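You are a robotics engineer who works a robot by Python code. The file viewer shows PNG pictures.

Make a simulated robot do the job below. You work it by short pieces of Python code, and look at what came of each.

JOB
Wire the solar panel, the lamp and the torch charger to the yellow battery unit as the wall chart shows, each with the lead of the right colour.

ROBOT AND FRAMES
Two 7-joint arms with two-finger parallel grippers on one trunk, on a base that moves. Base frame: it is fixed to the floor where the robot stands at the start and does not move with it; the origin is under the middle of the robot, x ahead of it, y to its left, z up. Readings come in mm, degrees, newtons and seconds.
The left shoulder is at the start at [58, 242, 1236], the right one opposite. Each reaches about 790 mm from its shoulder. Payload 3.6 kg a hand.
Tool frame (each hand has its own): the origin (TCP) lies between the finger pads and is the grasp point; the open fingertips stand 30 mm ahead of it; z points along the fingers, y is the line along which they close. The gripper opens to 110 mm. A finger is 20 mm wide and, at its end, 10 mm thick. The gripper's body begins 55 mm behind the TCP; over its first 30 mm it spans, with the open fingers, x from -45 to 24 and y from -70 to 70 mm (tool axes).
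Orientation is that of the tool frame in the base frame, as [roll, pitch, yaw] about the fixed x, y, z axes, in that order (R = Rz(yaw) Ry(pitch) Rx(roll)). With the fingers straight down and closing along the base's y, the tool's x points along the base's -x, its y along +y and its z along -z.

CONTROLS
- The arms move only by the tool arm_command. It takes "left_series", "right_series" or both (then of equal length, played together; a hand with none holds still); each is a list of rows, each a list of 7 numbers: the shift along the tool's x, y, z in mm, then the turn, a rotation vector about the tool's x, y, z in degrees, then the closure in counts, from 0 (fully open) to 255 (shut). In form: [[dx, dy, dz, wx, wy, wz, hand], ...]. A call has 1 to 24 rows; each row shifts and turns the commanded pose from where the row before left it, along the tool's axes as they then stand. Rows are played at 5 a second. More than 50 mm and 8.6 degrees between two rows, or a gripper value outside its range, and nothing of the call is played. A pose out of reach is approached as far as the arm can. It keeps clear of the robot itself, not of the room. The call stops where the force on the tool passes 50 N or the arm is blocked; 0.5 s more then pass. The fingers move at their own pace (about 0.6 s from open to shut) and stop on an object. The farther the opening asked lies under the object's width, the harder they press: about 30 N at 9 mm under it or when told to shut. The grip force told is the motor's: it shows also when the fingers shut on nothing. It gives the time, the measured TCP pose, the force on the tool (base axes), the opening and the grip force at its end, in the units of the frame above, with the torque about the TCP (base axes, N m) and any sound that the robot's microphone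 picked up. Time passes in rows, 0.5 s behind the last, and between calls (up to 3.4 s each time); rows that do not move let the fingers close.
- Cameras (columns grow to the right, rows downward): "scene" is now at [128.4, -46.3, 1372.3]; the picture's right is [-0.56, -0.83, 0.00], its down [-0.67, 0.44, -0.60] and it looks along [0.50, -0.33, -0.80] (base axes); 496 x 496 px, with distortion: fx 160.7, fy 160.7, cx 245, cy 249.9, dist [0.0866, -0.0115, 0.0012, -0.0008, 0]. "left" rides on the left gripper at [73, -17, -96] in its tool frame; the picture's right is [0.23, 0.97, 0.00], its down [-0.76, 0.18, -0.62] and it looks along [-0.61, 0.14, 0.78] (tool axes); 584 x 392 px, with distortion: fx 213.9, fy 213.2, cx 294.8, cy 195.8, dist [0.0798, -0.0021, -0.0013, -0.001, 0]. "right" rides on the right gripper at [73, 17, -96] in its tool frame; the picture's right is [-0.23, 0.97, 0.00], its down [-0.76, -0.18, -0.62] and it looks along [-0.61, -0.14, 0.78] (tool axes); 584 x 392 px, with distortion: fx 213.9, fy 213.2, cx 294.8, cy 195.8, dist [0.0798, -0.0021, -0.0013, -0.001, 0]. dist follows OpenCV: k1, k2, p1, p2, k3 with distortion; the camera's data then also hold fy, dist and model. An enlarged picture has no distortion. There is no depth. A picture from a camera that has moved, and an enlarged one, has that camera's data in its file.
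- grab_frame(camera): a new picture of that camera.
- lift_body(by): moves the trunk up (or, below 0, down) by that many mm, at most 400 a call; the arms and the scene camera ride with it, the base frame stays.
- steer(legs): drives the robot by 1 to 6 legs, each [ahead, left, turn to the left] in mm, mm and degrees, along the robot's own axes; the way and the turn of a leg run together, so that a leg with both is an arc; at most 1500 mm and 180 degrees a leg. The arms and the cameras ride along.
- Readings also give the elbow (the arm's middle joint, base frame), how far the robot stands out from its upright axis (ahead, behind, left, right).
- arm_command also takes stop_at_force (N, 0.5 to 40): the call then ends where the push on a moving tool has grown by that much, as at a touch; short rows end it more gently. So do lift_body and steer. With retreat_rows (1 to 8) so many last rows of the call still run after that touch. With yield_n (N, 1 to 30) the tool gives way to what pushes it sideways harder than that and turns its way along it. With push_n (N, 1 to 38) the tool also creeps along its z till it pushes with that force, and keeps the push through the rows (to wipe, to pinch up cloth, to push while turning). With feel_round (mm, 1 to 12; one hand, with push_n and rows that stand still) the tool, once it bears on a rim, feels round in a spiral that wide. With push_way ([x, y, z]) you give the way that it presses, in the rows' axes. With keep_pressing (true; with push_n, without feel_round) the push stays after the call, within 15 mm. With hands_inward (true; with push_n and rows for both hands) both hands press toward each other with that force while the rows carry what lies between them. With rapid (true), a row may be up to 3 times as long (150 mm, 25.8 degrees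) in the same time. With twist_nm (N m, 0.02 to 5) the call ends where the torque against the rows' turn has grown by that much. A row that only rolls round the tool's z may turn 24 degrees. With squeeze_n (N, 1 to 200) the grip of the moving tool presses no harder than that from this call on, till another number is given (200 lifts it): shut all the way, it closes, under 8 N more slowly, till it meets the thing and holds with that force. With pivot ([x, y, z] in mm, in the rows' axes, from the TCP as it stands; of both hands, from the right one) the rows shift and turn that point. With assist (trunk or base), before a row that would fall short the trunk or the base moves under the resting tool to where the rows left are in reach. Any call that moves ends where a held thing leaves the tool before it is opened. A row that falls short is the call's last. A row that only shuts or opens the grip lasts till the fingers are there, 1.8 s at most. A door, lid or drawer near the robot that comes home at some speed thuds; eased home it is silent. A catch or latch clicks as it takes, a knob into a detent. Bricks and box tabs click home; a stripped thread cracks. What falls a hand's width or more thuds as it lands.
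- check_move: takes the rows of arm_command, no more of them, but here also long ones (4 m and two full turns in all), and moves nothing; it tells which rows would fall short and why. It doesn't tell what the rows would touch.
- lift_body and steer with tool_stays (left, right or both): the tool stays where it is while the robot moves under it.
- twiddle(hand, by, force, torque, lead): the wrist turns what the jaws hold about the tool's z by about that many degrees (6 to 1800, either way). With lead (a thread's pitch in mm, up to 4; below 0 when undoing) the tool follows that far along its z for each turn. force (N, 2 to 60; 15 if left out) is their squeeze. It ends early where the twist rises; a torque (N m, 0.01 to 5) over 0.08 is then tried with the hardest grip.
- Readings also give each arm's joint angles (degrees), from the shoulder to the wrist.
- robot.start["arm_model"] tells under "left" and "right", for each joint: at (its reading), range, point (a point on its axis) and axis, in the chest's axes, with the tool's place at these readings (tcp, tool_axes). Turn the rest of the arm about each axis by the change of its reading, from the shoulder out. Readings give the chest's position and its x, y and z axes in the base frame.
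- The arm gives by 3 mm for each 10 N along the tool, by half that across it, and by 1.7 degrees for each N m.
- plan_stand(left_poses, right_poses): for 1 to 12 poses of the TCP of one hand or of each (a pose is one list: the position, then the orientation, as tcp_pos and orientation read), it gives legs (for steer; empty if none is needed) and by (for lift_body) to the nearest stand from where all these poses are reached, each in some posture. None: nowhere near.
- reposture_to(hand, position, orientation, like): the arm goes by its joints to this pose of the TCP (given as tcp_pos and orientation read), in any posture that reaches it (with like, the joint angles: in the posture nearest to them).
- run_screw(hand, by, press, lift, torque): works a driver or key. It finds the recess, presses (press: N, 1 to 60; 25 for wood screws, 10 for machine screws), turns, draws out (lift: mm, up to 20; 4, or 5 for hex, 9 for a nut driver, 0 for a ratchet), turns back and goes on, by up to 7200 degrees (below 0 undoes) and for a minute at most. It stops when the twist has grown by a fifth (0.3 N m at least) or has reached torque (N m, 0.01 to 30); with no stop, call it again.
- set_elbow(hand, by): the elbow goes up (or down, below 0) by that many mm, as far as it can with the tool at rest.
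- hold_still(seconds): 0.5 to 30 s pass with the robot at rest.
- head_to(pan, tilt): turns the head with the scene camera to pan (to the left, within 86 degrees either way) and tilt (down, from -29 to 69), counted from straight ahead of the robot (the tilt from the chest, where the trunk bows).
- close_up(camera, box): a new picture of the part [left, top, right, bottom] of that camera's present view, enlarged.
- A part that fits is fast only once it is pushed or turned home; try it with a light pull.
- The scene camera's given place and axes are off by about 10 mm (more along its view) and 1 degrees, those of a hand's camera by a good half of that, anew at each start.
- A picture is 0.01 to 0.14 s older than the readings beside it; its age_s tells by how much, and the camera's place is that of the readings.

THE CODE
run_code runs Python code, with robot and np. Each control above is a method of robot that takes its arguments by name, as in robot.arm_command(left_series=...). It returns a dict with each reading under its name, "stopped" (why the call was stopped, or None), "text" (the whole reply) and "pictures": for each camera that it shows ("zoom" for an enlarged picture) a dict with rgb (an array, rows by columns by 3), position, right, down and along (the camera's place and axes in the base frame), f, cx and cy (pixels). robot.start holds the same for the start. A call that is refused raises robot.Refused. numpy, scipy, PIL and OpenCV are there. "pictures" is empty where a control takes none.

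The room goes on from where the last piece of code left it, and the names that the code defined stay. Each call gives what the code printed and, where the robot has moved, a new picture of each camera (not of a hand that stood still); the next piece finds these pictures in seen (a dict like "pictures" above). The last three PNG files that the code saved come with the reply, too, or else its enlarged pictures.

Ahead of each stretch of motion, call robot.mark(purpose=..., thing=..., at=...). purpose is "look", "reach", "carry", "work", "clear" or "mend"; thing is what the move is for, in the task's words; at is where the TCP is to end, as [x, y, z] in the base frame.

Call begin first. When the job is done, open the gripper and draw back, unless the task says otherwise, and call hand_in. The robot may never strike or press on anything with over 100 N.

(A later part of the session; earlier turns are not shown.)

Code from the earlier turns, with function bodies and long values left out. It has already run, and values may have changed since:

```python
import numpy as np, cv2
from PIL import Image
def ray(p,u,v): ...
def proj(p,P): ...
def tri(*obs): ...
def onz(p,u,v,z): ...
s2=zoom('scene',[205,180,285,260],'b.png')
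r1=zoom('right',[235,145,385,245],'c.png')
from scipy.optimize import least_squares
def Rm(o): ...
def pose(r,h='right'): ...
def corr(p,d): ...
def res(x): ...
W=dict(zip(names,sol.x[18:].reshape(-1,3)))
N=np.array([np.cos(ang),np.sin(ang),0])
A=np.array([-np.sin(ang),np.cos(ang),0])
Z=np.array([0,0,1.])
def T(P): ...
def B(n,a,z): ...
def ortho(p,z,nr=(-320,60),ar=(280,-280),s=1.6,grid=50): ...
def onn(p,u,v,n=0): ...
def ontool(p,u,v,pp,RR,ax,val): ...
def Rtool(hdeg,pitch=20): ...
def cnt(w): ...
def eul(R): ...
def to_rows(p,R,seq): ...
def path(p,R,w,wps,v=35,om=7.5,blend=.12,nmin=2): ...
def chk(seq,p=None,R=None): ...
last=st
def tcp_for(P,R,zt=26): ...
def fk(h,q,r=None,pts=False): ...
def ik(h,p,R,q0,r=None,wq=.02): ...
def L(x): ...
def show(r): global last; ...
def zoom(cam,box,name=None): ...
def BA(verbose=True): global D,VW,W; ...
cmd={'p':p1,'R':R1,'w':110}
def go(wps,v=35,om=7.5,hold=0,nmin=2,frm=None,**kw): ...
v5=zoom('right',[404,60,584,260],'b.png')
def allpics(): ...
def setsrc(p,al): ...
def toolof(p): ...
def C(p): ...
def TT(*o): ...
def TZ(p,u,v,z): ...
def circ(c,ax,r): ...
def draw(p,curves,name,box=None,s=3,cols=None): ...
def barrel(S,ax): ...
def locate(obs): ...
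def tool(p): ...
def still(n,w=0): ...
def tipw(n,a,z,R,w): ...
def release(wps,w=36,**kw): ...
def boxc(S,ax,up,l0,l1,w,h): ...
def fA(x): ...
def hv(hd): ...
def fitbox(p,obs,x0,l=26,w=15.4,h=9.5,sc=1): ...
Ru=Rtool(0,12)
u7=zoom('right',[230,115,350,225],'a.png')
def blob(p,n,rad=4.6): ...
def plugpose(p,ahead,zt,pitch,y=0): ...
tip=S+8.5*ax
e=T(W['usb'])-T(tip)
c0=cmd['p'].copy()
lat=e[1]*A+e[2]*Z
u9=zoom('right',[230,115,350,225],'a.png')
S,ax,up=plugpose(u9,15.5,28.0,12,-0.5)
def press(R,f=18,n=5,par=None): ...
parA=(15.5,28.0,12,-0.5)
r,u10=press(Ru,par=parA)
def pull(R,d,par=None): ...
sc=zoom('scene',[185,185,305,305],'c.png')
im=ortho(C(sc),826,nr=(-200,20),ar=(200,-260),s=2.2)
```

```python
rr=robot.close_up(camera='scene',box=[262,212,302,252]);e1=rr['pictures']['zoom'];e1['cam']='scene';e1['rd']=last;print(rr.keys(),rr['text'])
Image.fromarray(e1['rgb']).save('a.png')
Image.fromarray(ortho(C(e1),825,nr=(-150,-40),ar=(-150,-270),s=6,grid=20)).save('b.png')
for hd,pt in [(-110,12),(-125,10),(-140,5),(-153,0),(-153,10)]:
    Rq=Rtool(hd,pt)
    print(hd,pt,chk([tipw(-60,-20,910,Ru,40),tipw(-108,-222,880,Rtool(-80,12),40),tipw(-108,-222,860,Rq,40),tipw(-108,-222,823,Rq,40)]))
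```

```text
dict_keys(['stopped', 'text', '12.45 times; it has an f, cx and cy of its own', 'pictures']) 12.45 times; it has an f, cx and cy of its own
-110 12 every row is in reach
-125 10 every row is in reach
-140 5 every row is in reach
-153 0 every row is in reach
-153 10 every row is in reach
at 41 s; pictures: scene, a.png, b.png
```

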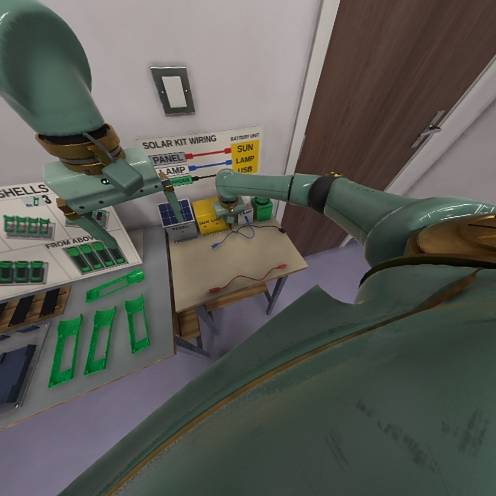

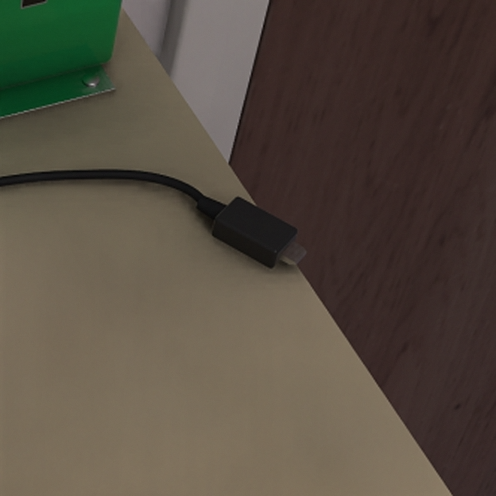

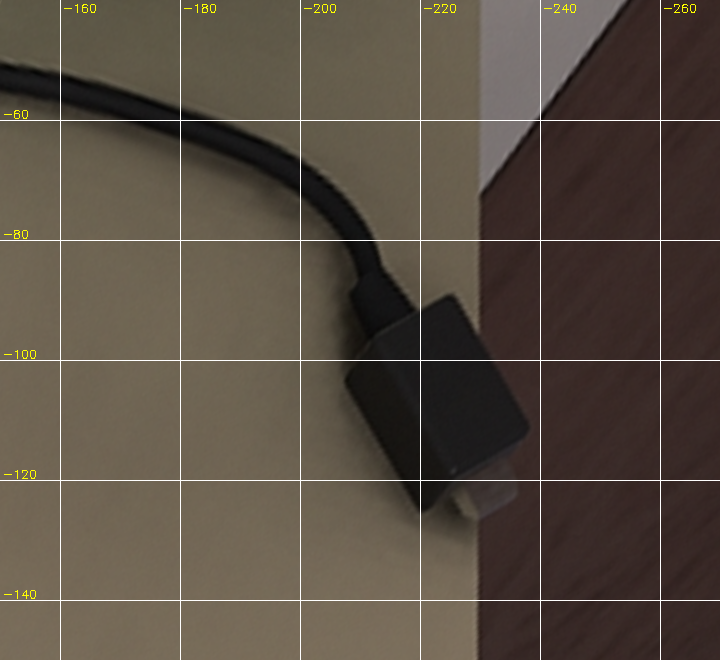

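```python
q=np.array(last['right_joint angles'])
for hd,pt in [(-135,6),(-145,6),(-150,3)]:
    q=np.array(last['right_joint angles'])
    seq=path(*pose(last),40,[tipw(-60,-10,910,Ru,40),tipw(-100,-150,900,Rtool(-70,8),40),tipw(-106,-219,870,Rtool(hd,pt),40),tipw(-106,-219,823,Rtool(hd,pt),40)])
    for i,(p,R,w) in enumerate(seq):
        q,e=ik('right',p,R,q)
        if i%4==0 or i==len(seq)-1: print(i,q,round(e,1),fk('right',q,pts=True)[2][3])
    print()
# charger ring: fit a circle to its top outer rim
pts=[(v5,267,185),(v5,273,203),(v5,320,216),(v5,400,199),(v5,480,158),(v5,550,100),(v5,582,45),(v5,290,130),(v5,350,72),(v5,430,22)]+[(r1,58,322),(r1,155,318),(r1,105,347)]+[(s2,309,118),(s2,398,113),(s2,355,87)]
def fr(x): return [np.hypot(*(TZ(p,u,v,x[2])[:2]-x[:2]))-x[3] for p,u,v in pts]
s=least_squares(fr,[33,-175,912,30]);print(s.x,s.fun)
```

```text
0 [ 69.22  40.48 -74.33  81.02  88.47 -93.04  82.79] 0.0 [ 289.74 -423.56 1127.05]
4 [  71.18   51.07  -75.64   95.57   94.44 -100.25  108.63] 0.0 [ 259.03 -467.32 1150.21]
8 [  72.49   57.78  -78.93   96.89   98.62 -101.09  133.64] 0.0 [ 235.11 -491.07 1164.29]
12 [ 75.35  63.25 -84.26  95.16 103.29 -99.14 155.35] 0.0 [ 214.85 -507.94 1179.27]
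16 [  99.88   62.36 -120.36   90.15  110.88  -81.36  172.  ] 0.1 [ 225.86 -507.13 1231.76]
20 [ 110.94   55.48 -147.     79.2   130.89  -64.11  172.  ] 16.6 [ 248.01 -490.49 1260.45]
22 [ 104.12   52.57 -147.     75.08  130.82  -57.94  172.  ] 12.5 [ 261.85 -480.53 1239.48]

0 [ 69.23  40.52 -74.33  81.1   88.49 -93.08  82.84] 0.0 [ 289.64 -423.73 1127.15]
4 [  71.19   51.2   -75.69   95.62   94.5  -100.29  109.13] 0.0 [ 258.59 -467.8  1150.43]
8 [  72.59   58.02  -79.13   96.89   98.79 -101.05  134.46] 0.0 [ 234.27 -491.85 1164.94]
12 [ 76.17  63.25 -85.36  94.98 103.58 -98.77 156.64] 0.0 [ 215.48 -507.92 1180.98]
16 [ 108.16   58.96 -132.75   90.11  113.94  -75.13  172.  ] 0.1 [ 237.61 -498.7  1253.53]
20 [ 111.62   55.24 -147.     77.68  135.33  -65.82  172.  ] 25.0 [ 248.71 -489.68 1262.98]
23 [ 102.41   52.11 -147.     70.43  139.57  -58.72  172.  ] 24.3 [ 263.76 -478.91 1233.59]

0 [ 69.23  40.49 -74.33  81.03  88.47 -93.05  82.8 ] 0.0 [ 289.71 -423.6  1127.08]
4 [  71.18   51.1   -75.65   95.58   94.45 -100.26  108.75] 0.0 [ 258.93 -467.43 1150.26]
8 [  72.51   57.83  -78.98   96.89   98.66 -101.08  133.83] 0.0 [ 234.91 -491.25 1164.44]
12 [ 75.2   63.28 -83.97  95.29 103.29 -99.08 155.71] 0.0 [ 214.57 -508.05 1179.05]
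16 [ 104.46   61.39 -126.3    91.39  111.47  -77.4   172.  ] 0.1 [ 228.92 -505.08 1243.08]
20 [ 113.16   56.79 -147.     80.93  132.06  -63.38  172.  ] 23.1 [ 241.41 -494.79 1266.07]
24 [ 102.7    54.39 -147.     71.5   140.7   -55.08  172.  ] 29.0 [ 254.27 -486.84 1233.54]

[  35.47 -176.5   908.9    34.07] [-1.08 -0.27  0.61  1.56  0.09 -1.24 -1.32 -0.69  0.75  2.16  0.81 -0.23
  0.04 -0.22 -1.5   0.53]
at 41 s; pictures: none, as the robot has not moved
```

```python
def ik_q3(p,R,q3,q0,r=None):
    def f(q):
        a,b=fk('right',q,r);return np.r_[a-p,3*np.degrees(cv2.Rodrigues(R.T@b)[0].ravel()),q[2]-q3]
    s=least_squares(f,q0,max_nfev=80);return s.x,np.linalg.norm(s.fun)
for hd,pt in [(-135,3),(-135,10)]:
    p,R,_=tipw(-106,-219,823,Rtool(hd,pt),40);q=np.array([100,55,-140,80,130,-60,185.])
    for q3 in range(-140,50,15):
        q,e=ik_q3(p,R,q3,q);print(q,round(e,1),fk('right',q,pts=True)[2][3])
    print()
for hd,pt in [(-125,5),(-135,5),(-145,5)]:
    seq=path(*pose(last),40,[tipw(-60,-10,910,Ru,40),tipw(-100,-150,900,Rtool(-70,8),40),tipw(-106,-219,870,Rtool(hd,pt),40),tipw(-106,-219,823,Rtool(hd,pt),40)])
    rr=robot.check_move(right_series=to_rows(*pose(last),seq));print(hd,len(seq),rr['text'])
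```

```text
[ 102.62   57.96 -140.     81.06  117.95  -58.42  182.25] 0.0 [ 240.96 -496.95 1233.88]
[  93.87   61.98 -125.     81.06  112.6   -66.05  185.81] 0.0 [ 225.09 -506.62 1212.23]
[  84.06   64.29 -110.     81.06  108.77  -72.62  188.16] 0.0 [ 212.64 -511.64 1192.32]
[ 73.7   65.27 -95.    81.06 105.69 -78.62 189.87] 0.0 [ 202.33 -513.65 1173.35]
[ 63.23  65.08 -80.    81.06 102.94 -84.49 191.24] 0.0 [ 193.29 -513.25 1154.25]
[ 53.    63.69 -65.    81.06 100.23 -90.69 192.39] 0.0 [ 185.   -510.34 1133.82]
[ 43.47  60.86 -50.    81.06  97.32 -97.68 193.39] 0.0 [ 177.29 -504.   1110.63]
[  35.23   56.15  -35.     81.07   93.89 -106.04  194.19] 0.0 [ 170.57 -492.16 1083.19]
[  29.09   48.97  -20.     81.07   89.46 -116.31  194.5 ] 0.0 [ 166.52 -471.16 1050.75]
[  26.01   38.95   -5.     81.07   83.15 -128.3   193.53] 0.0 [ 168.86 -436.51 1015.81]
[  26.64   26.74   10.     81.06   73.04 -139.49  189.19] 0.0 [ 182.25 -387.24  986.89]
[  30.84   14.23   25.     81.06   55.82 -144.06  177.82] 0.0 [ 207.7  -330.97  974.79]
[  37.79    3.43   40.     81.06   31.67 -138.62  159.38] 0.0 [ 240.38 -279.72  983.36]

[ 101.01   52.71 -140.     76.18  122.66  -66.13  184.72] 0.0 [ 263.27 -479.29 1230.67]
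[  93.03   56.93 -125.     76.18  116.56  -74.22  188.79] 0.0 [ 247.28 -490.85 1208.57]
[  83.97   59.43 -110.     76.18  112.04  -81.43  191.61] 0.0 [ 234.35 -497.08 1187.42]
[ 74.36  60.49 -95.    76.18 108.34 -88.14 193.73] 0.0 [ 223.52 -499.62 1166.85]
[ 64.62  60.28 -80.    76.18 105.02 -94.76 195.45] 0.0 [ 214.08 -499.12 1146.03]
[  55.15   58.77  -65.     76.18  101.75 -101.69  196.91] 0.0 [ 205.62 -495.45 1123.97]
[  46.38   55.74  -50.     76.19   98.25 -109.37  198.17] 0.0 [ 198.11 -487.66 1099.57]
[  38.9    50.85  -35.     76.19   94.16 -118.24  199.14] 0.0 [ 192.13 -473.76 1071.99]
[  33.41   43.69  -20.     76.19   88.88 -128.51  199.46] 0.0 [ 189.37 -450.67 1041.56]
[  30.7    34.16   -5.     76.19   81.24 -139.39  198.01] 0.0 [ 192.84 -415.43 1011.64]
[  31.25   22.98   10.     76.18   68.49 -147.35  191.92] 0.0 [ 205.63 -368.78  989.6 ]
[  34.97   11.71   25.     76.18   47.26 -146.6   177.58] 0.0 [ 227.8  -317.72  983.06]
[  41.21    1.97   40.     76.18   20.98 -137.31  158.22] 0.0 [ 255.58 -271.78  993.98]

-125 21 every row is in reach
-135 23 every row is in reach
-145 24 every row is in reach
at 41 s; pictures: scene
```

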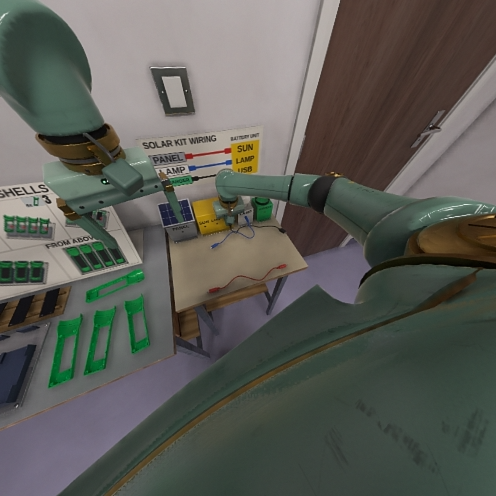

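```python
r,u12=pull(Ru,1.4,parA)
fn=np.array(r['right_ft_force'])@N
print(locate([blob(u12,'blamp')]),T(plugpose(u12,*parA)[0]))
if fn>2:
    cmd.update(p=tool(u12)[0]-fn/3*N,R=Ru,w=0)
    RC=Rtool(-146,6)
    w0=tipw(-52,-4,902,Rtool(-4,12),44)
    robot.mark(purpose='clear',thing='black plug in the USB socket',at=L(w0[0]))
    r=release([w0],v=25)
    if not r['stopped']:
        robot.mark(purpose='reach',thing='black lead, small plug',at=L(tipw(-106,-219,823,RC,44)[0]))
        r=go([tipw(-100,-150,905,Rtool(-70,8),44),tipw(-106,-219,878,RC,44)],v=35,om=8)
        c1=zoom('right',[215,70,365,190],'a.png')
        sc=zoom('scene',[205,165,325,285],'b.png')
        print(r['right_elbow'],T(toolof(c1)[0]+30*toolof(c1)[1][:,2]))
```

```text
stopped: None | t 42.0 | tcpT [-26.74   1.05 891.3 ] tipT [-20.56   0.94 861.94] head -0.0 pitch 11.9 roll -0.2
  F(n,a,z) [ 3.79 -0.25 -1.9 ] tq [0.0, 0.0, -0.07] w 15.0 gf 30.2 q [68.5, 38.4, -74.1, 76.5, 86.8, -90.7, 79.7]
   right joints allow a turn about the tool's z of [90.0, -250.0]
shoulder [ -4.93   0.83 864.09]
(array([-0.61,  0.04,  0.2 , -0.  , -0.02, -0.  ]), np.float64(0.16125917619016794)) [ -4.9    0.15 863.97]
stopped: None | t 44.1 | tcpT [-59.31  -3.67 930.4 ] tipT [-52.99  -4.16 901.08] head -4.0 pitch 12.2 roll -0.1
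  F(n,a,z) [-0.64  0.45  0.6 ] tq [-0.03, -0.01, 0.01] w 42.6 gf 0.0 q [70.9, 44.4, -74.7, 90.3, 91.3, -98.3, 93.8]
   right joints allow a turn about the tool's z of [70.0, -260.0]
  rows 5 meas-cmd [-1.09 -0.11 -0.94] [ 0.1 -0.2  0. ]
stopped: None | t 50.5 | tcpT [-104.06 -217.32  907.9 ] tipT [-106.8  -218.96  878.07] head -146.2 pitch 6.1 roll -0.3
  F(n,a,z) [0.51 0.03 0.9 ] tq [0.0, -0.01, -0.01] w 42.6 gf 0.2 q [58.0, -8.5, 62.9, 84.3, -8.5, -130.3, 144.8]
   right joints allow a turn about the tool's z of [50.0, -360.0]
  rows 19 meas-cmd [-0.66 -0.07  0.06] [ 0.32 -0.1   0.2 ]
[312.1, -218.1, 1054.7] [-105.41 -218.7   878.25]
at 50 s; pictures: scene, right, a.png, b.png
```

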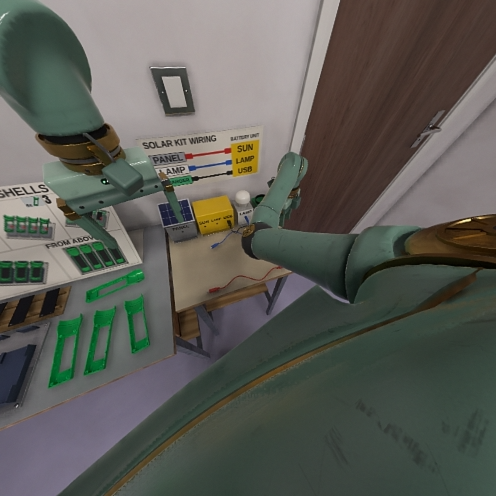

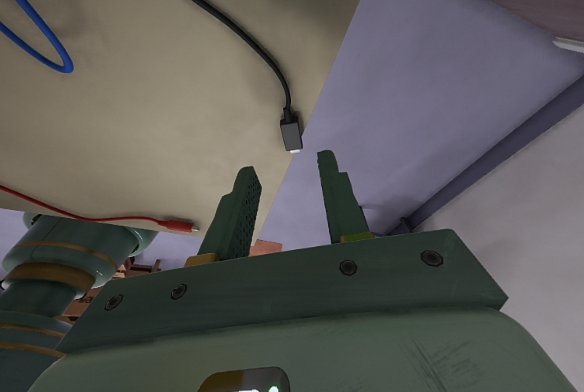

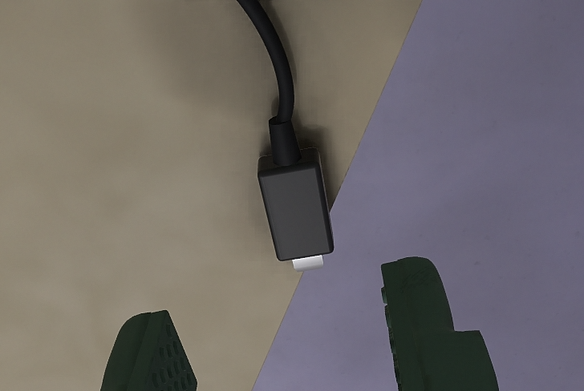

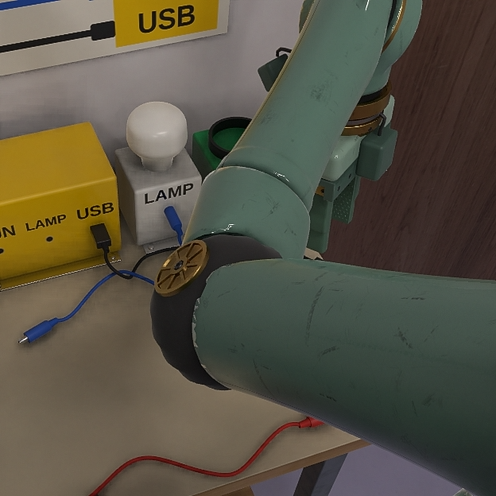

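```python
c2=zoom('right',[255,100,330,160])
im=(255*(c2['rgb']/255.)**.6).astype(np.uint8);Image.fromarray(im).resize((1168,784),Image.BICUBIC).save('b.png')
obs=[((0,1,1),c1,(278,262)),((0,-1,1),c1,(334,252)),((-1,1,1),c1,(257,174)),((-1,-1,1),c1,(319,163)),((-1,-1,-1),c1,(318,147)),((-1,1,-1),c1,(260,156)),
((0,1,1),e1,(277,253)),((0,-1,1),e1,(298,229)),((-1,-1,1),e1,(237,196)),((0,1,-1),e1,(273,269)),((-1,1,-1),e1,(211,235))]
def fC(x):
    n,a,hd,l,w,h,du,dv=x;ax=hv(hd);sd=-np.cross(Z,ax);S=B(n,a,820+h/2)
    return np.concatenate([proj(C(p),S+ax*l*i+sd*j*w/2+Z*k*h/2)[0]-np.array(uv)+([du,dv] if p is e1 else np.zeros(2)) for (i,j,k),p,uv in obs])
s=least_squares(fC,[-118,-228,-150,26,15,9,0,0]);print(s.x,s.fun)
xC=s.x;Sg=B(xC[0],xC[1],0)-15*hv(xC[2]);print(T(Sg))
print([TZ(c1,u,v,820+xC[5]/2+1.5) for u,v in [(294,271),(325,266)]])
Rc=Rtool(0,6)
print(chk([tipw(-106,-219,822,RC,30),tipw(-108,-205,845,Rtool(-130,6),0),tipw(-95,-170,862,Rtool(-70,6),0),tipw(-70,-172,864,Rtool(-15,6),0),tipw(-38,-175,862,Rc,0),tipw(-20,-175,862,Rc,0)]))
```

```text
[-117.54 -229.32 -149.61   26.23   15.34    8.82    2.3     1.22] [ 0.81 -0.28  0.03  0.79  1.03 -0.79 -0.23 -0.44 -0.46 -0.3  -1.14  1.12
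 -0.44 -0.2   0.73  0.02  0.75 -0.3  -1.21  0.16  0.17  0.31]
[-104.6  -221.73    0.  ]
[array([-124.68, -228.35,  825.91]), array([-120.18, -236.  ,  825.91])]
every row is in reach
at 50 s; pictures: scene, b.png
```

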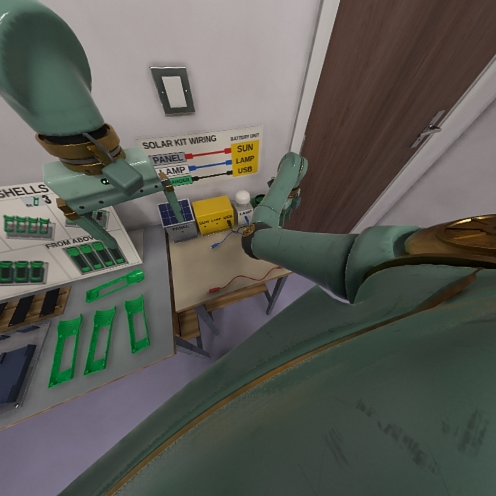

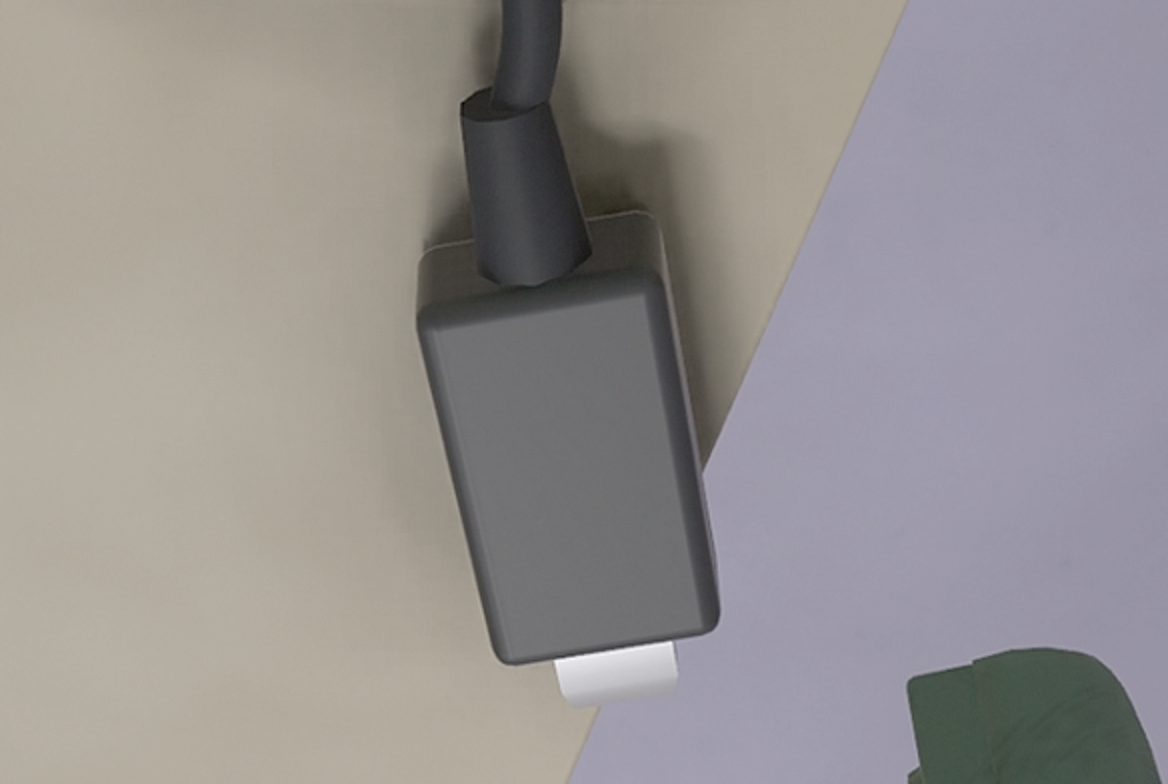

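```python
RC=Rtool(-149,6)
robot.mark(purpose='reach',thing='black lead, small plug',at=L(tipw(-105.6,-220.2,822,RC,0)[0]))
r=go([tipw(-105.6,-220.2,845,RC,34),tipw(-105.6,-220.2,822,RC,32)],v=15)
if not r['stopped'] and abs(r['right_ft_force'][2])<4:
    r=go([tipw(-105.6,-220.2,822,RC,0)],nmin=3,hold=1)
c3=zoom('right',[230,115,350,225],'a.png');print(T(toolof(c3)[0]+30*toolof(c3)[1][:,2]))
```

```text
stopped: None | t 51.9 | tcpT [-104.71 -218.01  852.7 ] tipT [-107.42 -219.58  822.86] head -148.9 pitch 6.0 roll -0.1
  F(n,a,z) [-0.1  -0.03 -0.7 ] tq [-0.04, 0.01, 0.02] w 33.6 gf 0.0 q [53.1, -6.7, 63.3, 77.6, -8.4, -120.9, 146.5]
   right joints allow a turn about the tool's z of [50.0, -360.0]
  rows 5 meas-cmd [-1.79  0.58  0.86] [ 0.09 -0.   -0.1 ]
stopped: None | t 53.3 | tcpT [-103.62 -217.82  852.6 ] tipT [-106.45 -219.41  822.78] head -148.9 pitch 6.2 roll -0.2
  F(n,a,z) [-1.48 -0.28 -0.1 ] tq [0.03, -0.03, 0.0] w 15.0 gf 30.1 q [53.3, -6.7, 63.3, 77.5, -8.6, -121.0, 146.6]
   left_mean force [-0.08, 0.36, 0.09]
   right_mean force [0.01, -0.26, 0.13]
   right joints allow a turn about the tool's z of [50.0, -360.0]
  rows 4 meas-cmd [-0.71  0.76  0.76] [ 0.19 -0.2  -0.1 ]
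[-104.33 -220.67  822.2 ]
at 53 s; pictures: scene, right, a.png
```

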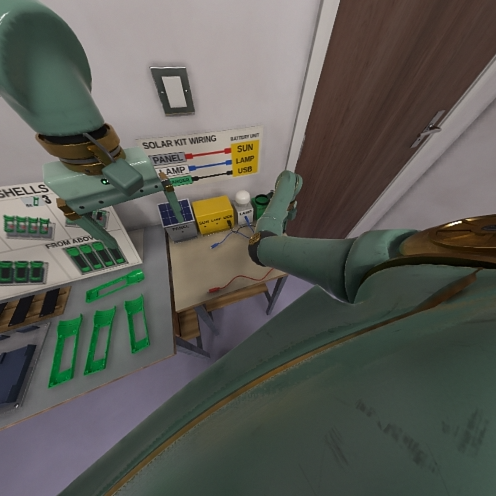

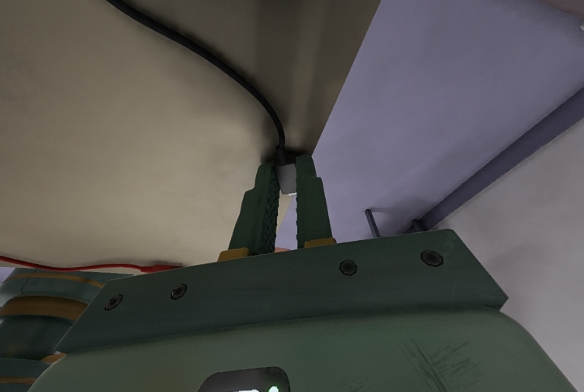

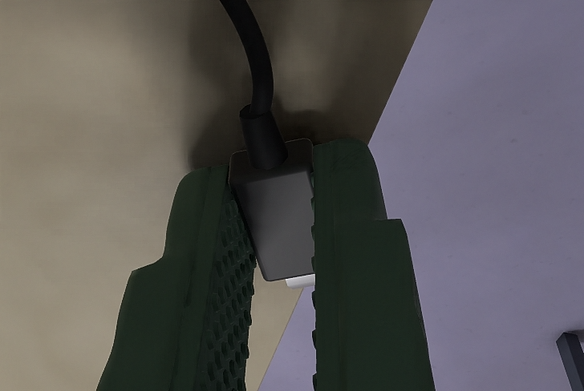

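```python
x,e=fitbox(c3,[((0,1,1),(264,283)),((-1,1,1),(228,180)),((-1,1,-1),(230,153)),((-1,-1,-1),(313,137))],[-118,-228,-149],h=9.3);print(x,e)
pp6,RR6=toolof(c3);print('shoulder in tool',RR6.T@(B(x[0],x[1],824.65)-pp6))
pi_=tcp_for(B(-37,-175,864.2),Rc,27.5)
robot.mark(purpose='carry',thing='black lead, small plug to the charger',at=L(pi_))
r=go([tipw(-110,-212,848,Rtool(-128,6),0),tipw(-100,-188,862,Rtool(-70,6),0),tipw(-66,-176,863,Rtool(-12,6),0),(pi_,Rc,0)],v=22,om=7.6)
c4=zoom('right',[230,115,350,225],'a.png')
sc=zoom('scene',[190,170,310,290],'c.png')
parC=(15.0,27.5,6,-0.5)
S,ax,up=plugpose(c4,*parC);print(T(S))
draw(c4,boxc(S,ax,up,-26,0,16,9.5)+boxc(S,ax,up,0,6,8.4,2.6)+boxc(W['chg'],N,Z,0,0,10.8,5.3)[:1],'b.png',(200,100,380,345),s=4)
print(proj(C(c4),[W[k] for k in ('scrCl','scrCr','flCl','flCr','scrLr')]))
```

```text
[-117.6  -227.92 -150.61] [-0.46 -1.14  1.06  1.79  1.3  -1.07 -1.97 -0.03]
shoulder in tool [-15.28  -0.69  29.19]
stopped: None | t 57.9 | tcpT [ -41.02 -175.45  892.6 ] tipT [ -37.73 -175.45  862.78] head 0.0 pitch 6.3 roll -0.0
  F(n,a,z) [-0.74  0.84  0.4 ] tq [-0.01, -0.01, -0.02] w 15.0 gf 29.9 q [41.8, 8.2, 27.5, 76.7, 41.3, -134.3, 34.2]
   right joints allow a turn about the tool's z of [200.0, -230.0]
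  rows 21 meas-cmd [-1.15 -0.45  1.05] [ 0.  -0.3 -0. ]
[ -23.11 -175.62  865.69]
[[409.36 154.77]
 [213.67 195.39]
 [436.36 124.42]
 [178.69 178.4 ]
 [587.18 118.09]]
at 58 s; pictures: scene, right, a.png, c.png, b.png
```

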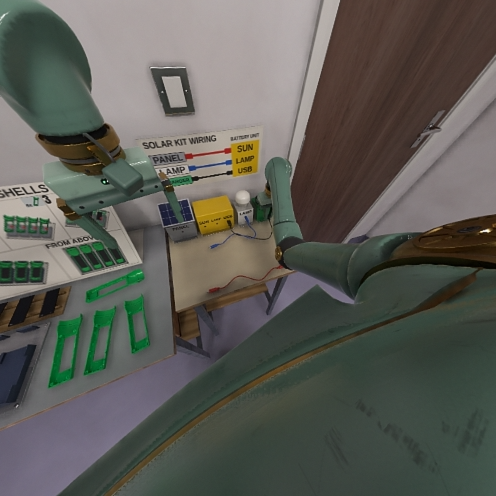

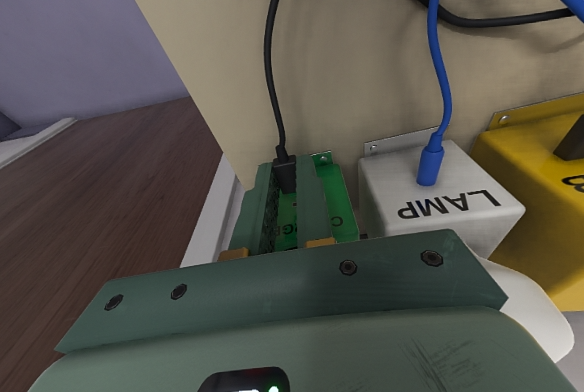

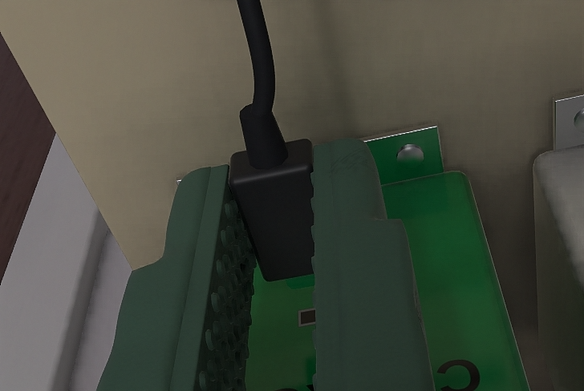

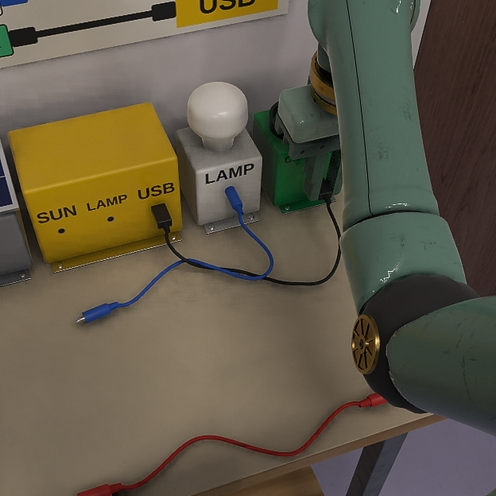

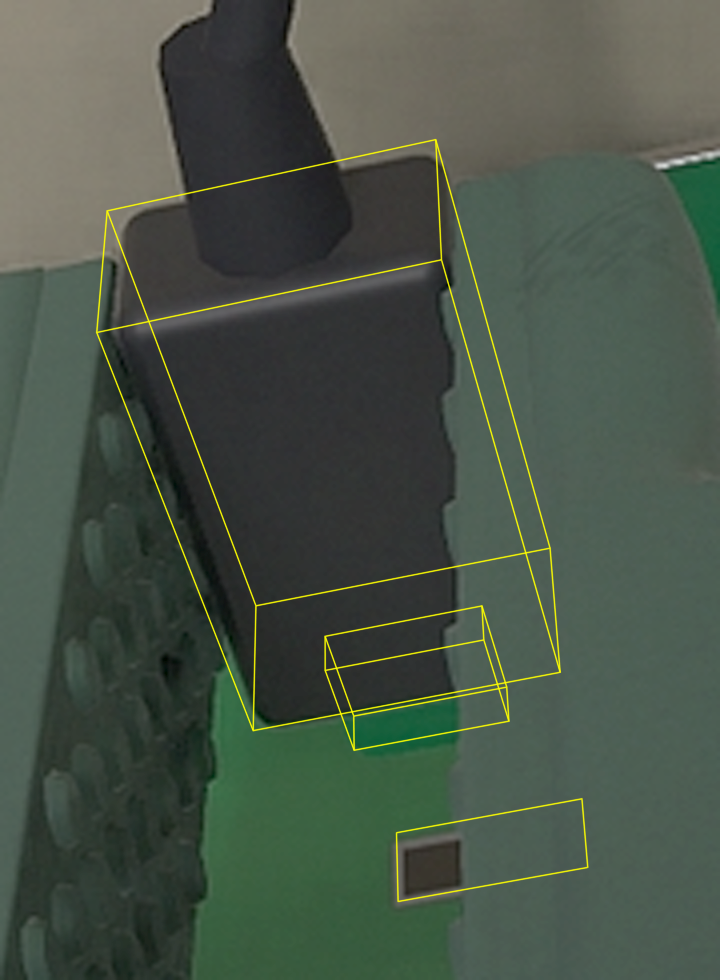

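```python
W['chgB']=W['chg']-5.4*A-2.65*Z;W['chgT']=W['chg']-5.4*A+2.65*Z
print(locate([(c4,410,154,'scrCl'),(c4,438,127,'flCl'),(c4,298.4,310.1,'chgB'),(c4,298.4,326.4,'chgT')]))
parC=(15.3,27.6,6,-0.25)
S,ax,up=plugpose(c4,*parC);tip=S+6*ax;e=T(W['chg'])-T(tip);print(T(tip),e)
c0=cmd['p'].copy();lat=e[1]*A+e[2]*Z
robot.mark(purpose='work',thing='black plug into the charger socket',at=L(c0+lat+(e[0]+6)*N))
r=go([(c0+lat+5*N,Rc,0),(c0+lat+(e[0]+6)*N,Rc,0)],v=2,stop_at_force=7)
c5=zoom('right',[230,115,350,225],'a.png')
S,ax,up=plugpose(c5,*parC);print('shoulder',T(S))
draw(c5,boxc(S,ax,up,-26,0,16,9.5)[:2]+boxc(W['chg'],N,Z,0,0,10.8,5.3)[:1],'b.png',(200,100,380,345),s=4)
```

```text
(array([ 0.04, -0.4 ,  0.9 , -0.01, -0.02, -0.06]), np.float64(6.010985759277703))
[ -16.45 -175.44  864.68] [11.65  0.4  -0.5 ]
stopped: stopped in row 9 (right hand): the force on the tool changed by as much as was asked; the commanded pose now lies on the row's line, as far along as the tool got | t 60.3 | tcpT [ -29.31 -175.17  892.3 ] tipT [ -26.12 -175.23  862.47] head -0.2 pitch 6.1 roll -0.1
  F(n,a,z) [-2.31  0.12  1.3 ] tq [-0.01, 0.04, 0.0] w 15.0 gf 30.3 q [43.7, 9.9, 25.8, 72.1, 40.3, -130.9, 33.6]
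   right joints allow a turn about the tool's z of [200.0, -220.0]
   stopped in row 9 (right hand) the force on the tool changed by as much as was asked; the commanded pose now lies on the row's line, as far along as the tool got
  rows 10 meas-cmd [-7.08 -0.57  1.25] [ 0.12 -0.1   0.2 ]
time_s: 60.3
left_tcp_pos: [412.2, -16.9, 1153.3]
left_orientation: [-180.0, 0.1, -180.0]
left_ft_force: [-0.2, -0.4, 0.1]
left_ft_torque: [0.03, 0.01, -0.01]
left_grip_width: 109.9
left_grasp_force: 0.1
left_joint angles: [124.7, 8.6, -103.4, 94.4, -91.2, 96.1, -129.1]
left_elbow: [334.8, 258.5, 1381.3]
right_tcp_pos: [531.0, -446.6, 892.3]
right_orientation: [-179.9, 6.1, 165.1]
right_ft_force: 
shoulder [  -9.25 -175.49  863.78]
at 60 s; pictures: scene, right, a.png, b.png
```

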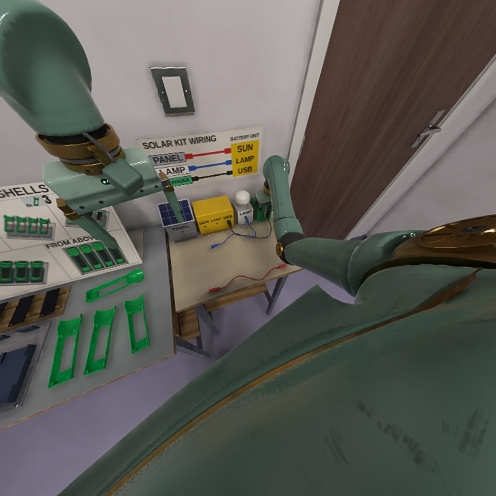

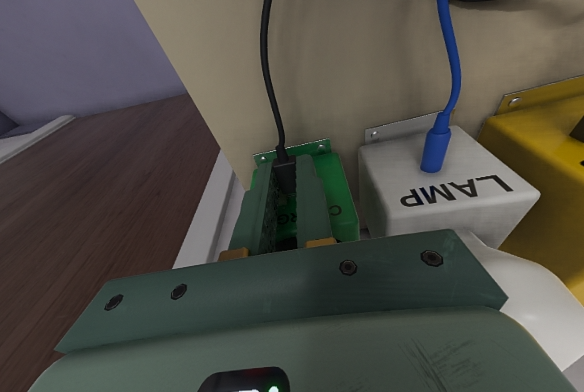

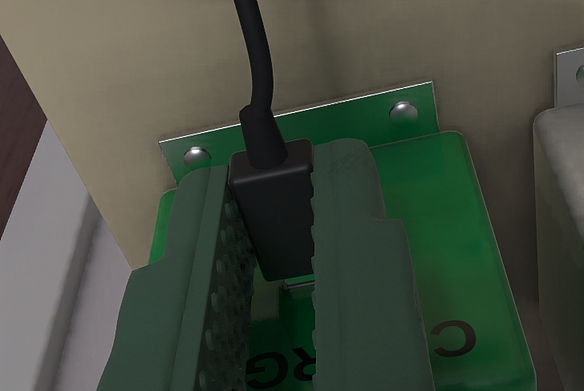

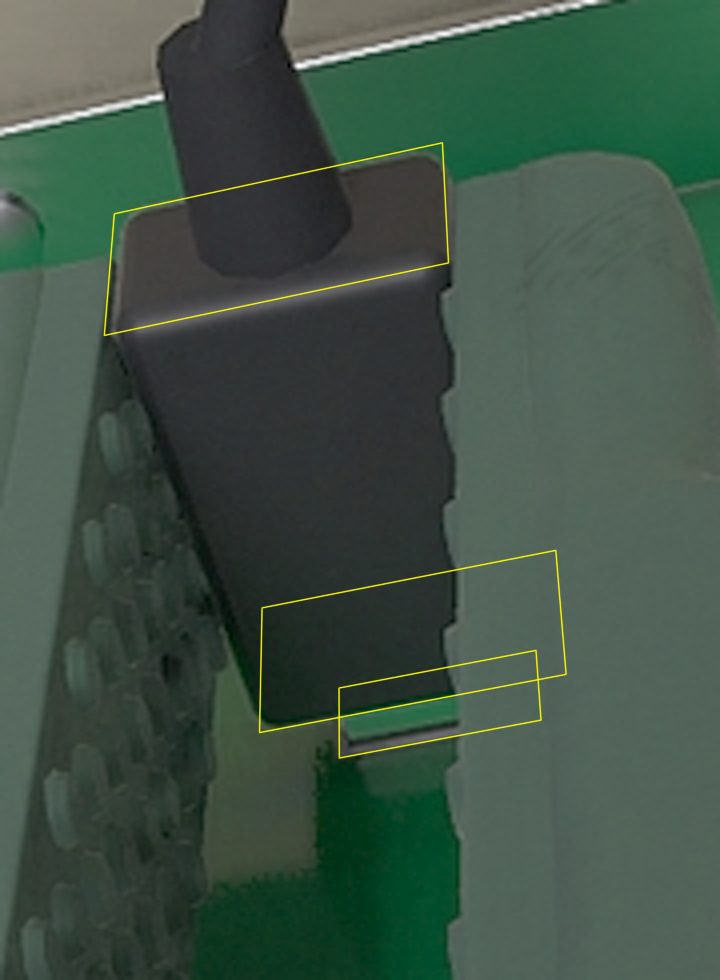

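```python
r,c6=press(Rc,par=parC)
```

```text
stopped: None | t 61.6 | tcpT [ -23.12 -175.1   892.1 ] tipT [ -20.14 -175.16  862.25] head -0.1 pitch 5.7 roll -0.1
  F(n,a,z) [-9.36 -0.18  1.5 ] tq [0.06, 0.2, 0.01] w 15.0 gf 30.1 q [44.9, 10.6, 25.2, 69.7, 40.0, -130.0, 33.3]
   left_mean force [0.02, 0.03, 0.0]
   right_mean force [-8.8, 3.61, 2.65]
   right joints allow a turn about the tool's z of [190.0, -220.0]
   heard snap
shoulder [  -5.52 -175.19  864.71]
at 62 s; pictures: scene, right, a.png
```

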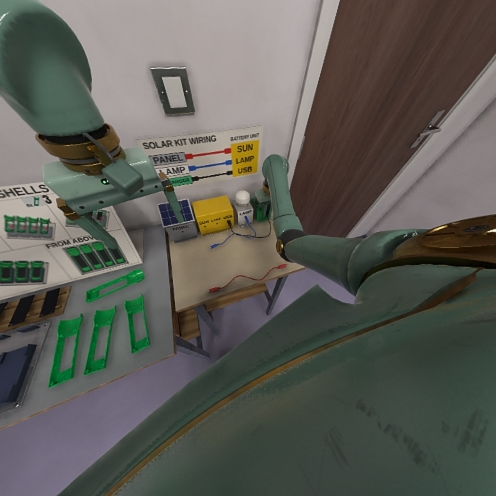

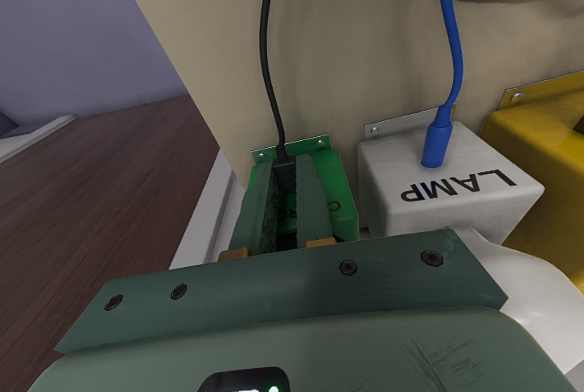

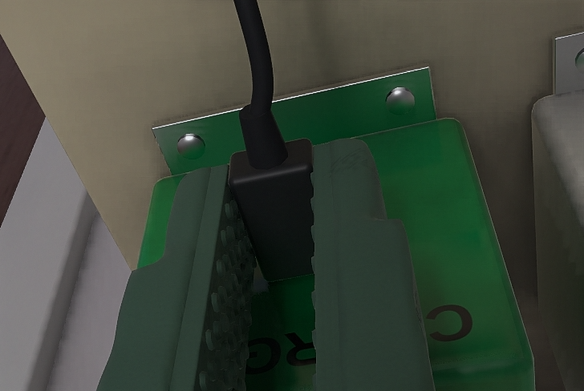

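```python
robot.mark(purpose='work',thing='black plug in the charger, light pull check',at=L(pose(last)[0]))
r,c7=pull(Rc,4.5,parC)
sc=zoom('scene',[195,222,245,267],'c.png')
Image.fromarray(ortho(C(sc),826,nr=(-140,-30),ar=(150,20),s=6,grid=20)).save('b.png')
```

```text
stopped: None | t 62.5 | tcpT [ -23.51 -175.2   891.8 ] tipT [ -20.06 -175.21  862.  ] head -0.2 pitch 6.6 roll -0.0
  F(n,a,z) [ 4.01 -0.29  0.2 ] tq [-0.03, -0.16, 0.02] w 15.0 gf 29.5 q [44.0, 10.3, 25.5, 71.4, 40.2, -129.9, 33.2]
   right joints allow a turn about the tool's z of [200.0, -220.0]
shoulder [  -5.21 -174.71  864.39]
at 62 s; pictures: scene, a.png, c.png, b.png
```

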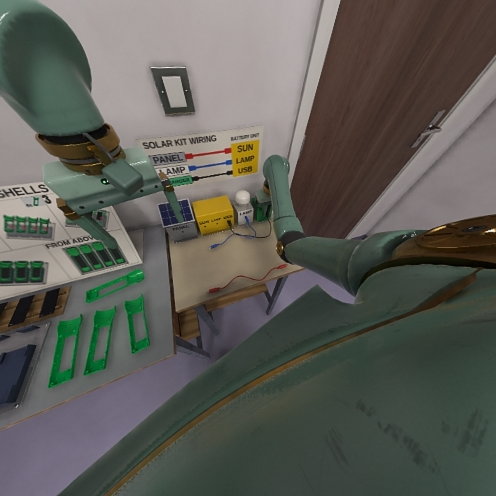

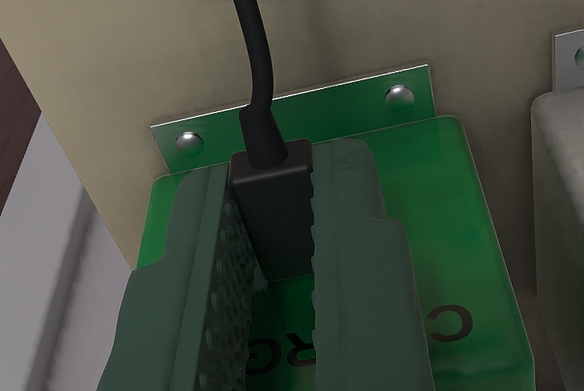

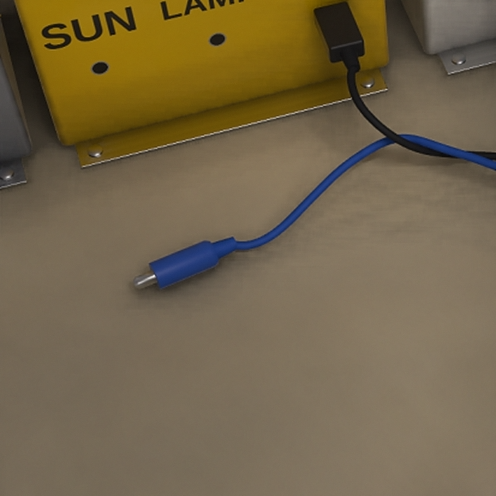

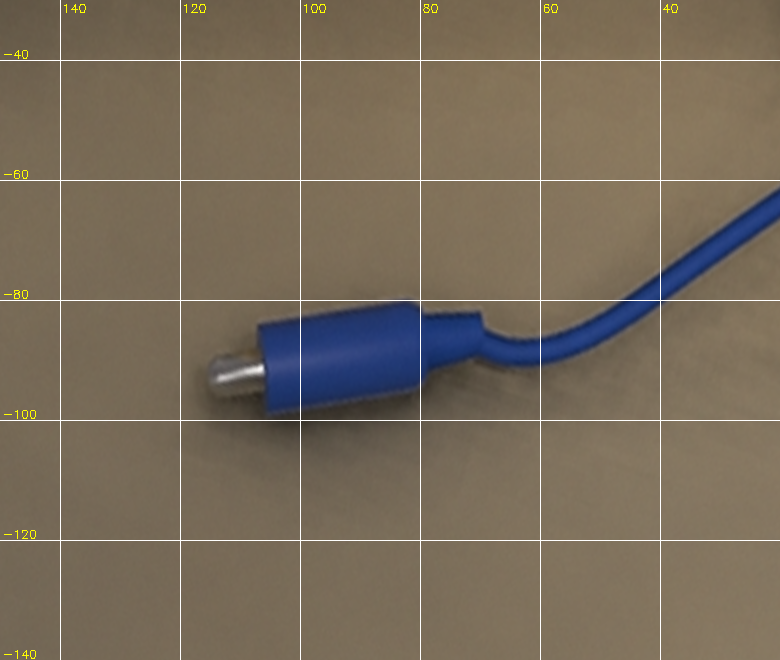

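```python
print(locate([(c7,399.5,98,'scrCl'),(c7,428,66,'flCl'),(c7,189,145,'scrCr'),(c7,151,126,'flCr')]),T(plugpose(c7,*parC)[0]))
cmd.update(p=tool(c7)[0]-1.3*N,R=Rc,w=0)
RB=Rtool(99,12)
w0=tipw(-58,-172,900,Rtool(3,8),40)
wps=[tipw(-92,-50,908,Rtool(48,12),40),tipw(-89,91,868,RB,36)]
t=chk(path(cmd['p'],cmd['R'],36,[w0]+wps)+[tipw(-89,91,823,RB,0),tipw(-90,70,862,Rtool(50,12),0),tipw(-40,52,862,Ru,0),tipw(-20,52,862,Ru,0)]);print(t)
if t.startswith('every'):
    robot.mark(purpose='clear',thing='black plug in the charger',at=L(w0[0]))
    r=release([w0],v=25)
    if not r['stopped']:
        robot.mark(purpose='reach',thing='blue lead, free plug',at=L(tipw(-89,91,823,RB,36)[0]))
        r=go(wps,v=35,om=8)
        b1=zoom('right',[215,70,365,190],'a.png')
        sc=zoom('scene',[190,170,310,290],'b.png')
        print(r['right_elbow'],T(toolof(b1)[0]+30*toolof(b1)[1][:,2]))
```

```text
(array([-0.5 , -0.54,  0.8 ,  0.01, -0.  , -0.03]), np.float64(2.3748808743192535)) [  -5.15 -175.21  863.41]
every row is in reach
stopped: None | t 64.9 | tcpT [ -62.69 -172.45  931.1 ] tipT [ -58.41 -172.28  901.41] head 3.0 pitch 8.2 roll -0.1
  F(n,a,z) [-0.79 -0.52 -0.5 ] tq [-0.01, -0.05, 0.01] w 38.9 gf 0.1 q [42.2, 2.4, 33.2, 89.0, 43.6, -147.3, 33.9]
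   right joints allow a turn about the tool's z of [210.0, -230.0]
  rows 5 meas-cmd [-0.52 -0.23  1.39] [ 0.1 -0.2  0. ]
stopped: None | t 68.2 | tcpT [-90.11  83.78 899.4 ] tipT [-91.16  89.87 870.04] head 99.3 pitch 11.9 roll 0.1
  F(n,a,z) [ 0.13 -0.48  0.7 ] tq [0.03, 0.02, -0.01] w 35.7 gf 0.1 q [40.7, -5.1, 2.5, 79.0, 66.1, -146.8, -21.9]
   right joints allow a turn about the tool's z of [100.0, -160.0]
  rows 14 meas-cmd [-2.08 -1.06  2.06] [-0.16  0.1  -0.29]
[257.9, -213.1, 994.9] [-90.53  89.63 869.22]
at 68 s; pictures: scene, right, a.png, b.png
```

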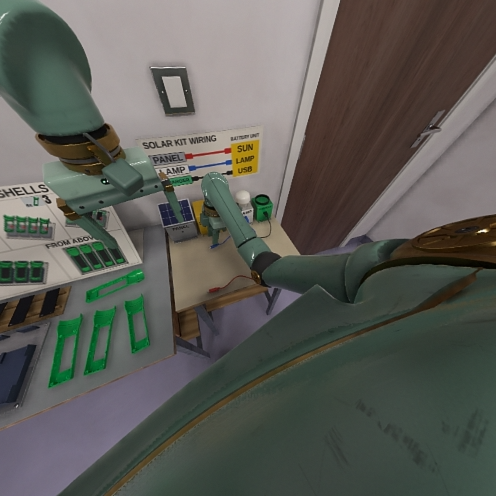

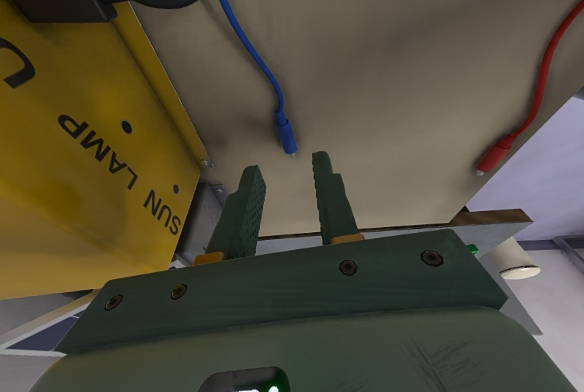

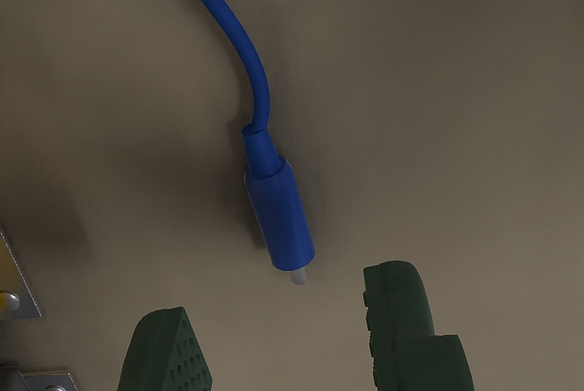

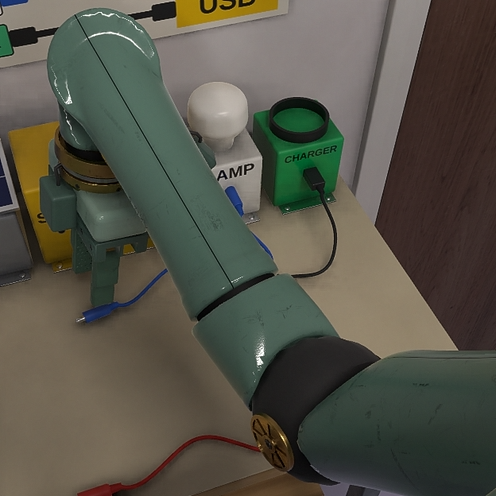

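```python
def sync(p):
    a,_=toolof(p);b,_=pose(last);cmd['p']=.65*a+.35*b
def barrel_grasp(p,front,relief):
    S=TZ(p,*front,832);E=TZ(p,*relief,826);d=S[:2]-E[:2];hd=np.degrees(np.arctan2(d[1],d[0]))
    print('shoulder',S,'relief',E,'len',np.linalg.norm(d),'hd',hd)
    return S[:2]-15.5*d/np.linalg.norm(d),hd
g,hd=barrel_grasp(b1,(293,271),(254,130));print(g)
sync(b1)
assert np.linalg.norm(g-[-89,91.2])<3
g=(g*2+np.array([-89,91.2]))/3;RB=Rtool((hd+99)/2,12)
r=go([tipw(*g,842,RB,32),tipw(*g,823,RB,30)],v=15)
assert not r['stopped'] and abs(r['right_ft_force'][2])<4
r=go([tipw(*g,823,RB,0)],nmin=3,hold=1)
b2=zoom('right',[230,115,350,225],'b.png');print(T(toolof(b2)[0]+30*toolof(b2)[1][:,2]))
assert 9<r['right_grip_width']<12.5
pi_=tcp_for(B(-40,52.1,864.2),Ru,27)
robot.mark(purpose='carry',thing='blue lead, plug to the LAMP socket of the battery unit',at=L(pi_))
r=go([tipw(-96,88,848,Rtool(82,12),0),tipw(-92,66,863,Rtool(40,12),0),tipw(-66,54,863,Rtool(8,12),0),(pi_,Ru,0)],v=22,om=7.6)
b3=zoom('right',[230,115,350,225],'a.png')
sc=zoom('scene',[180,170,300,290],'c.png')
```

```text
shoulder [-92.41 105.81 832.  ] relief [-86.77  69.38 826.  ] len 36.87110835487438 hd 98.80054717414563
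[-90.04  90.5 ]
stopped: None | t 69.7 | tcpT [-89.06  85.7  851.5 ] tipT [-89.85  91.79 822.13] head 98.7 pitch 11.8 roll -0.3
  F(n,a,z) [ 0.5   0.85 -0.1 ] tq [-0.01, 0.03, 0.02] w 29.9 gf 0.1 q [38.5, -1.1, -3.0, 73.2, 59.4, -129.7, -31.0]
   right joints allow a turn about the tool's z of [130.0, -150.0]
  rows 5 meas-cmd [-0.33  1.14 -0.84] [0.32 0.2  0.1 ]
stopped: None | t 70.8 | tcpT [-88.02  86.08 851.9 ] tipT [-88.9   92.1  822.52] head 98.8 pitch 11.7 roll -0.1
  F(n,a,z) [-0.2   0.36  0.1 ] tq [-0.01, -0.01, -0.02] w 10.9 gf 27.8 q [38.8, -1.1, -3.0, 72.9, 59.5, -129.9, -30.9]
   left_mean force [-0.03, -0.14, -0.14]
   right_mean force [0.0, -0.14, 0.04]
   right joints allow a turn about the tool's z of [130.0, -150.0]
  rows 4 meas-cmd [ 0.71  1.51 -0.44] [0.12 0.3  0.1 ]
[-88.33  92.35 823.76]
stopped: None | t 74.3 | tcpT [-44.87  52.43 891.  ] tipT [-38.69  52.38 861.64] head -0.0 pitch 11.9 roll -0.1
  F(n,a,z) [-0.24 -0.27  1.  ] tq [0.0, -0.05, 0.03] w 10.9 gf 28.5 q [41.2, -12.5, 11.1, 77.7, 23.2, -122.3, 48.0]
   right joints allow a turn about the tool's z of [50.0, -250.0]
  rows 15 meas-cmd [0.74 0.33 0.39] [ 0.1  0.1 -0. ]
at 74 s; pictures: scene, right, b.png, a.png, c.png
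```

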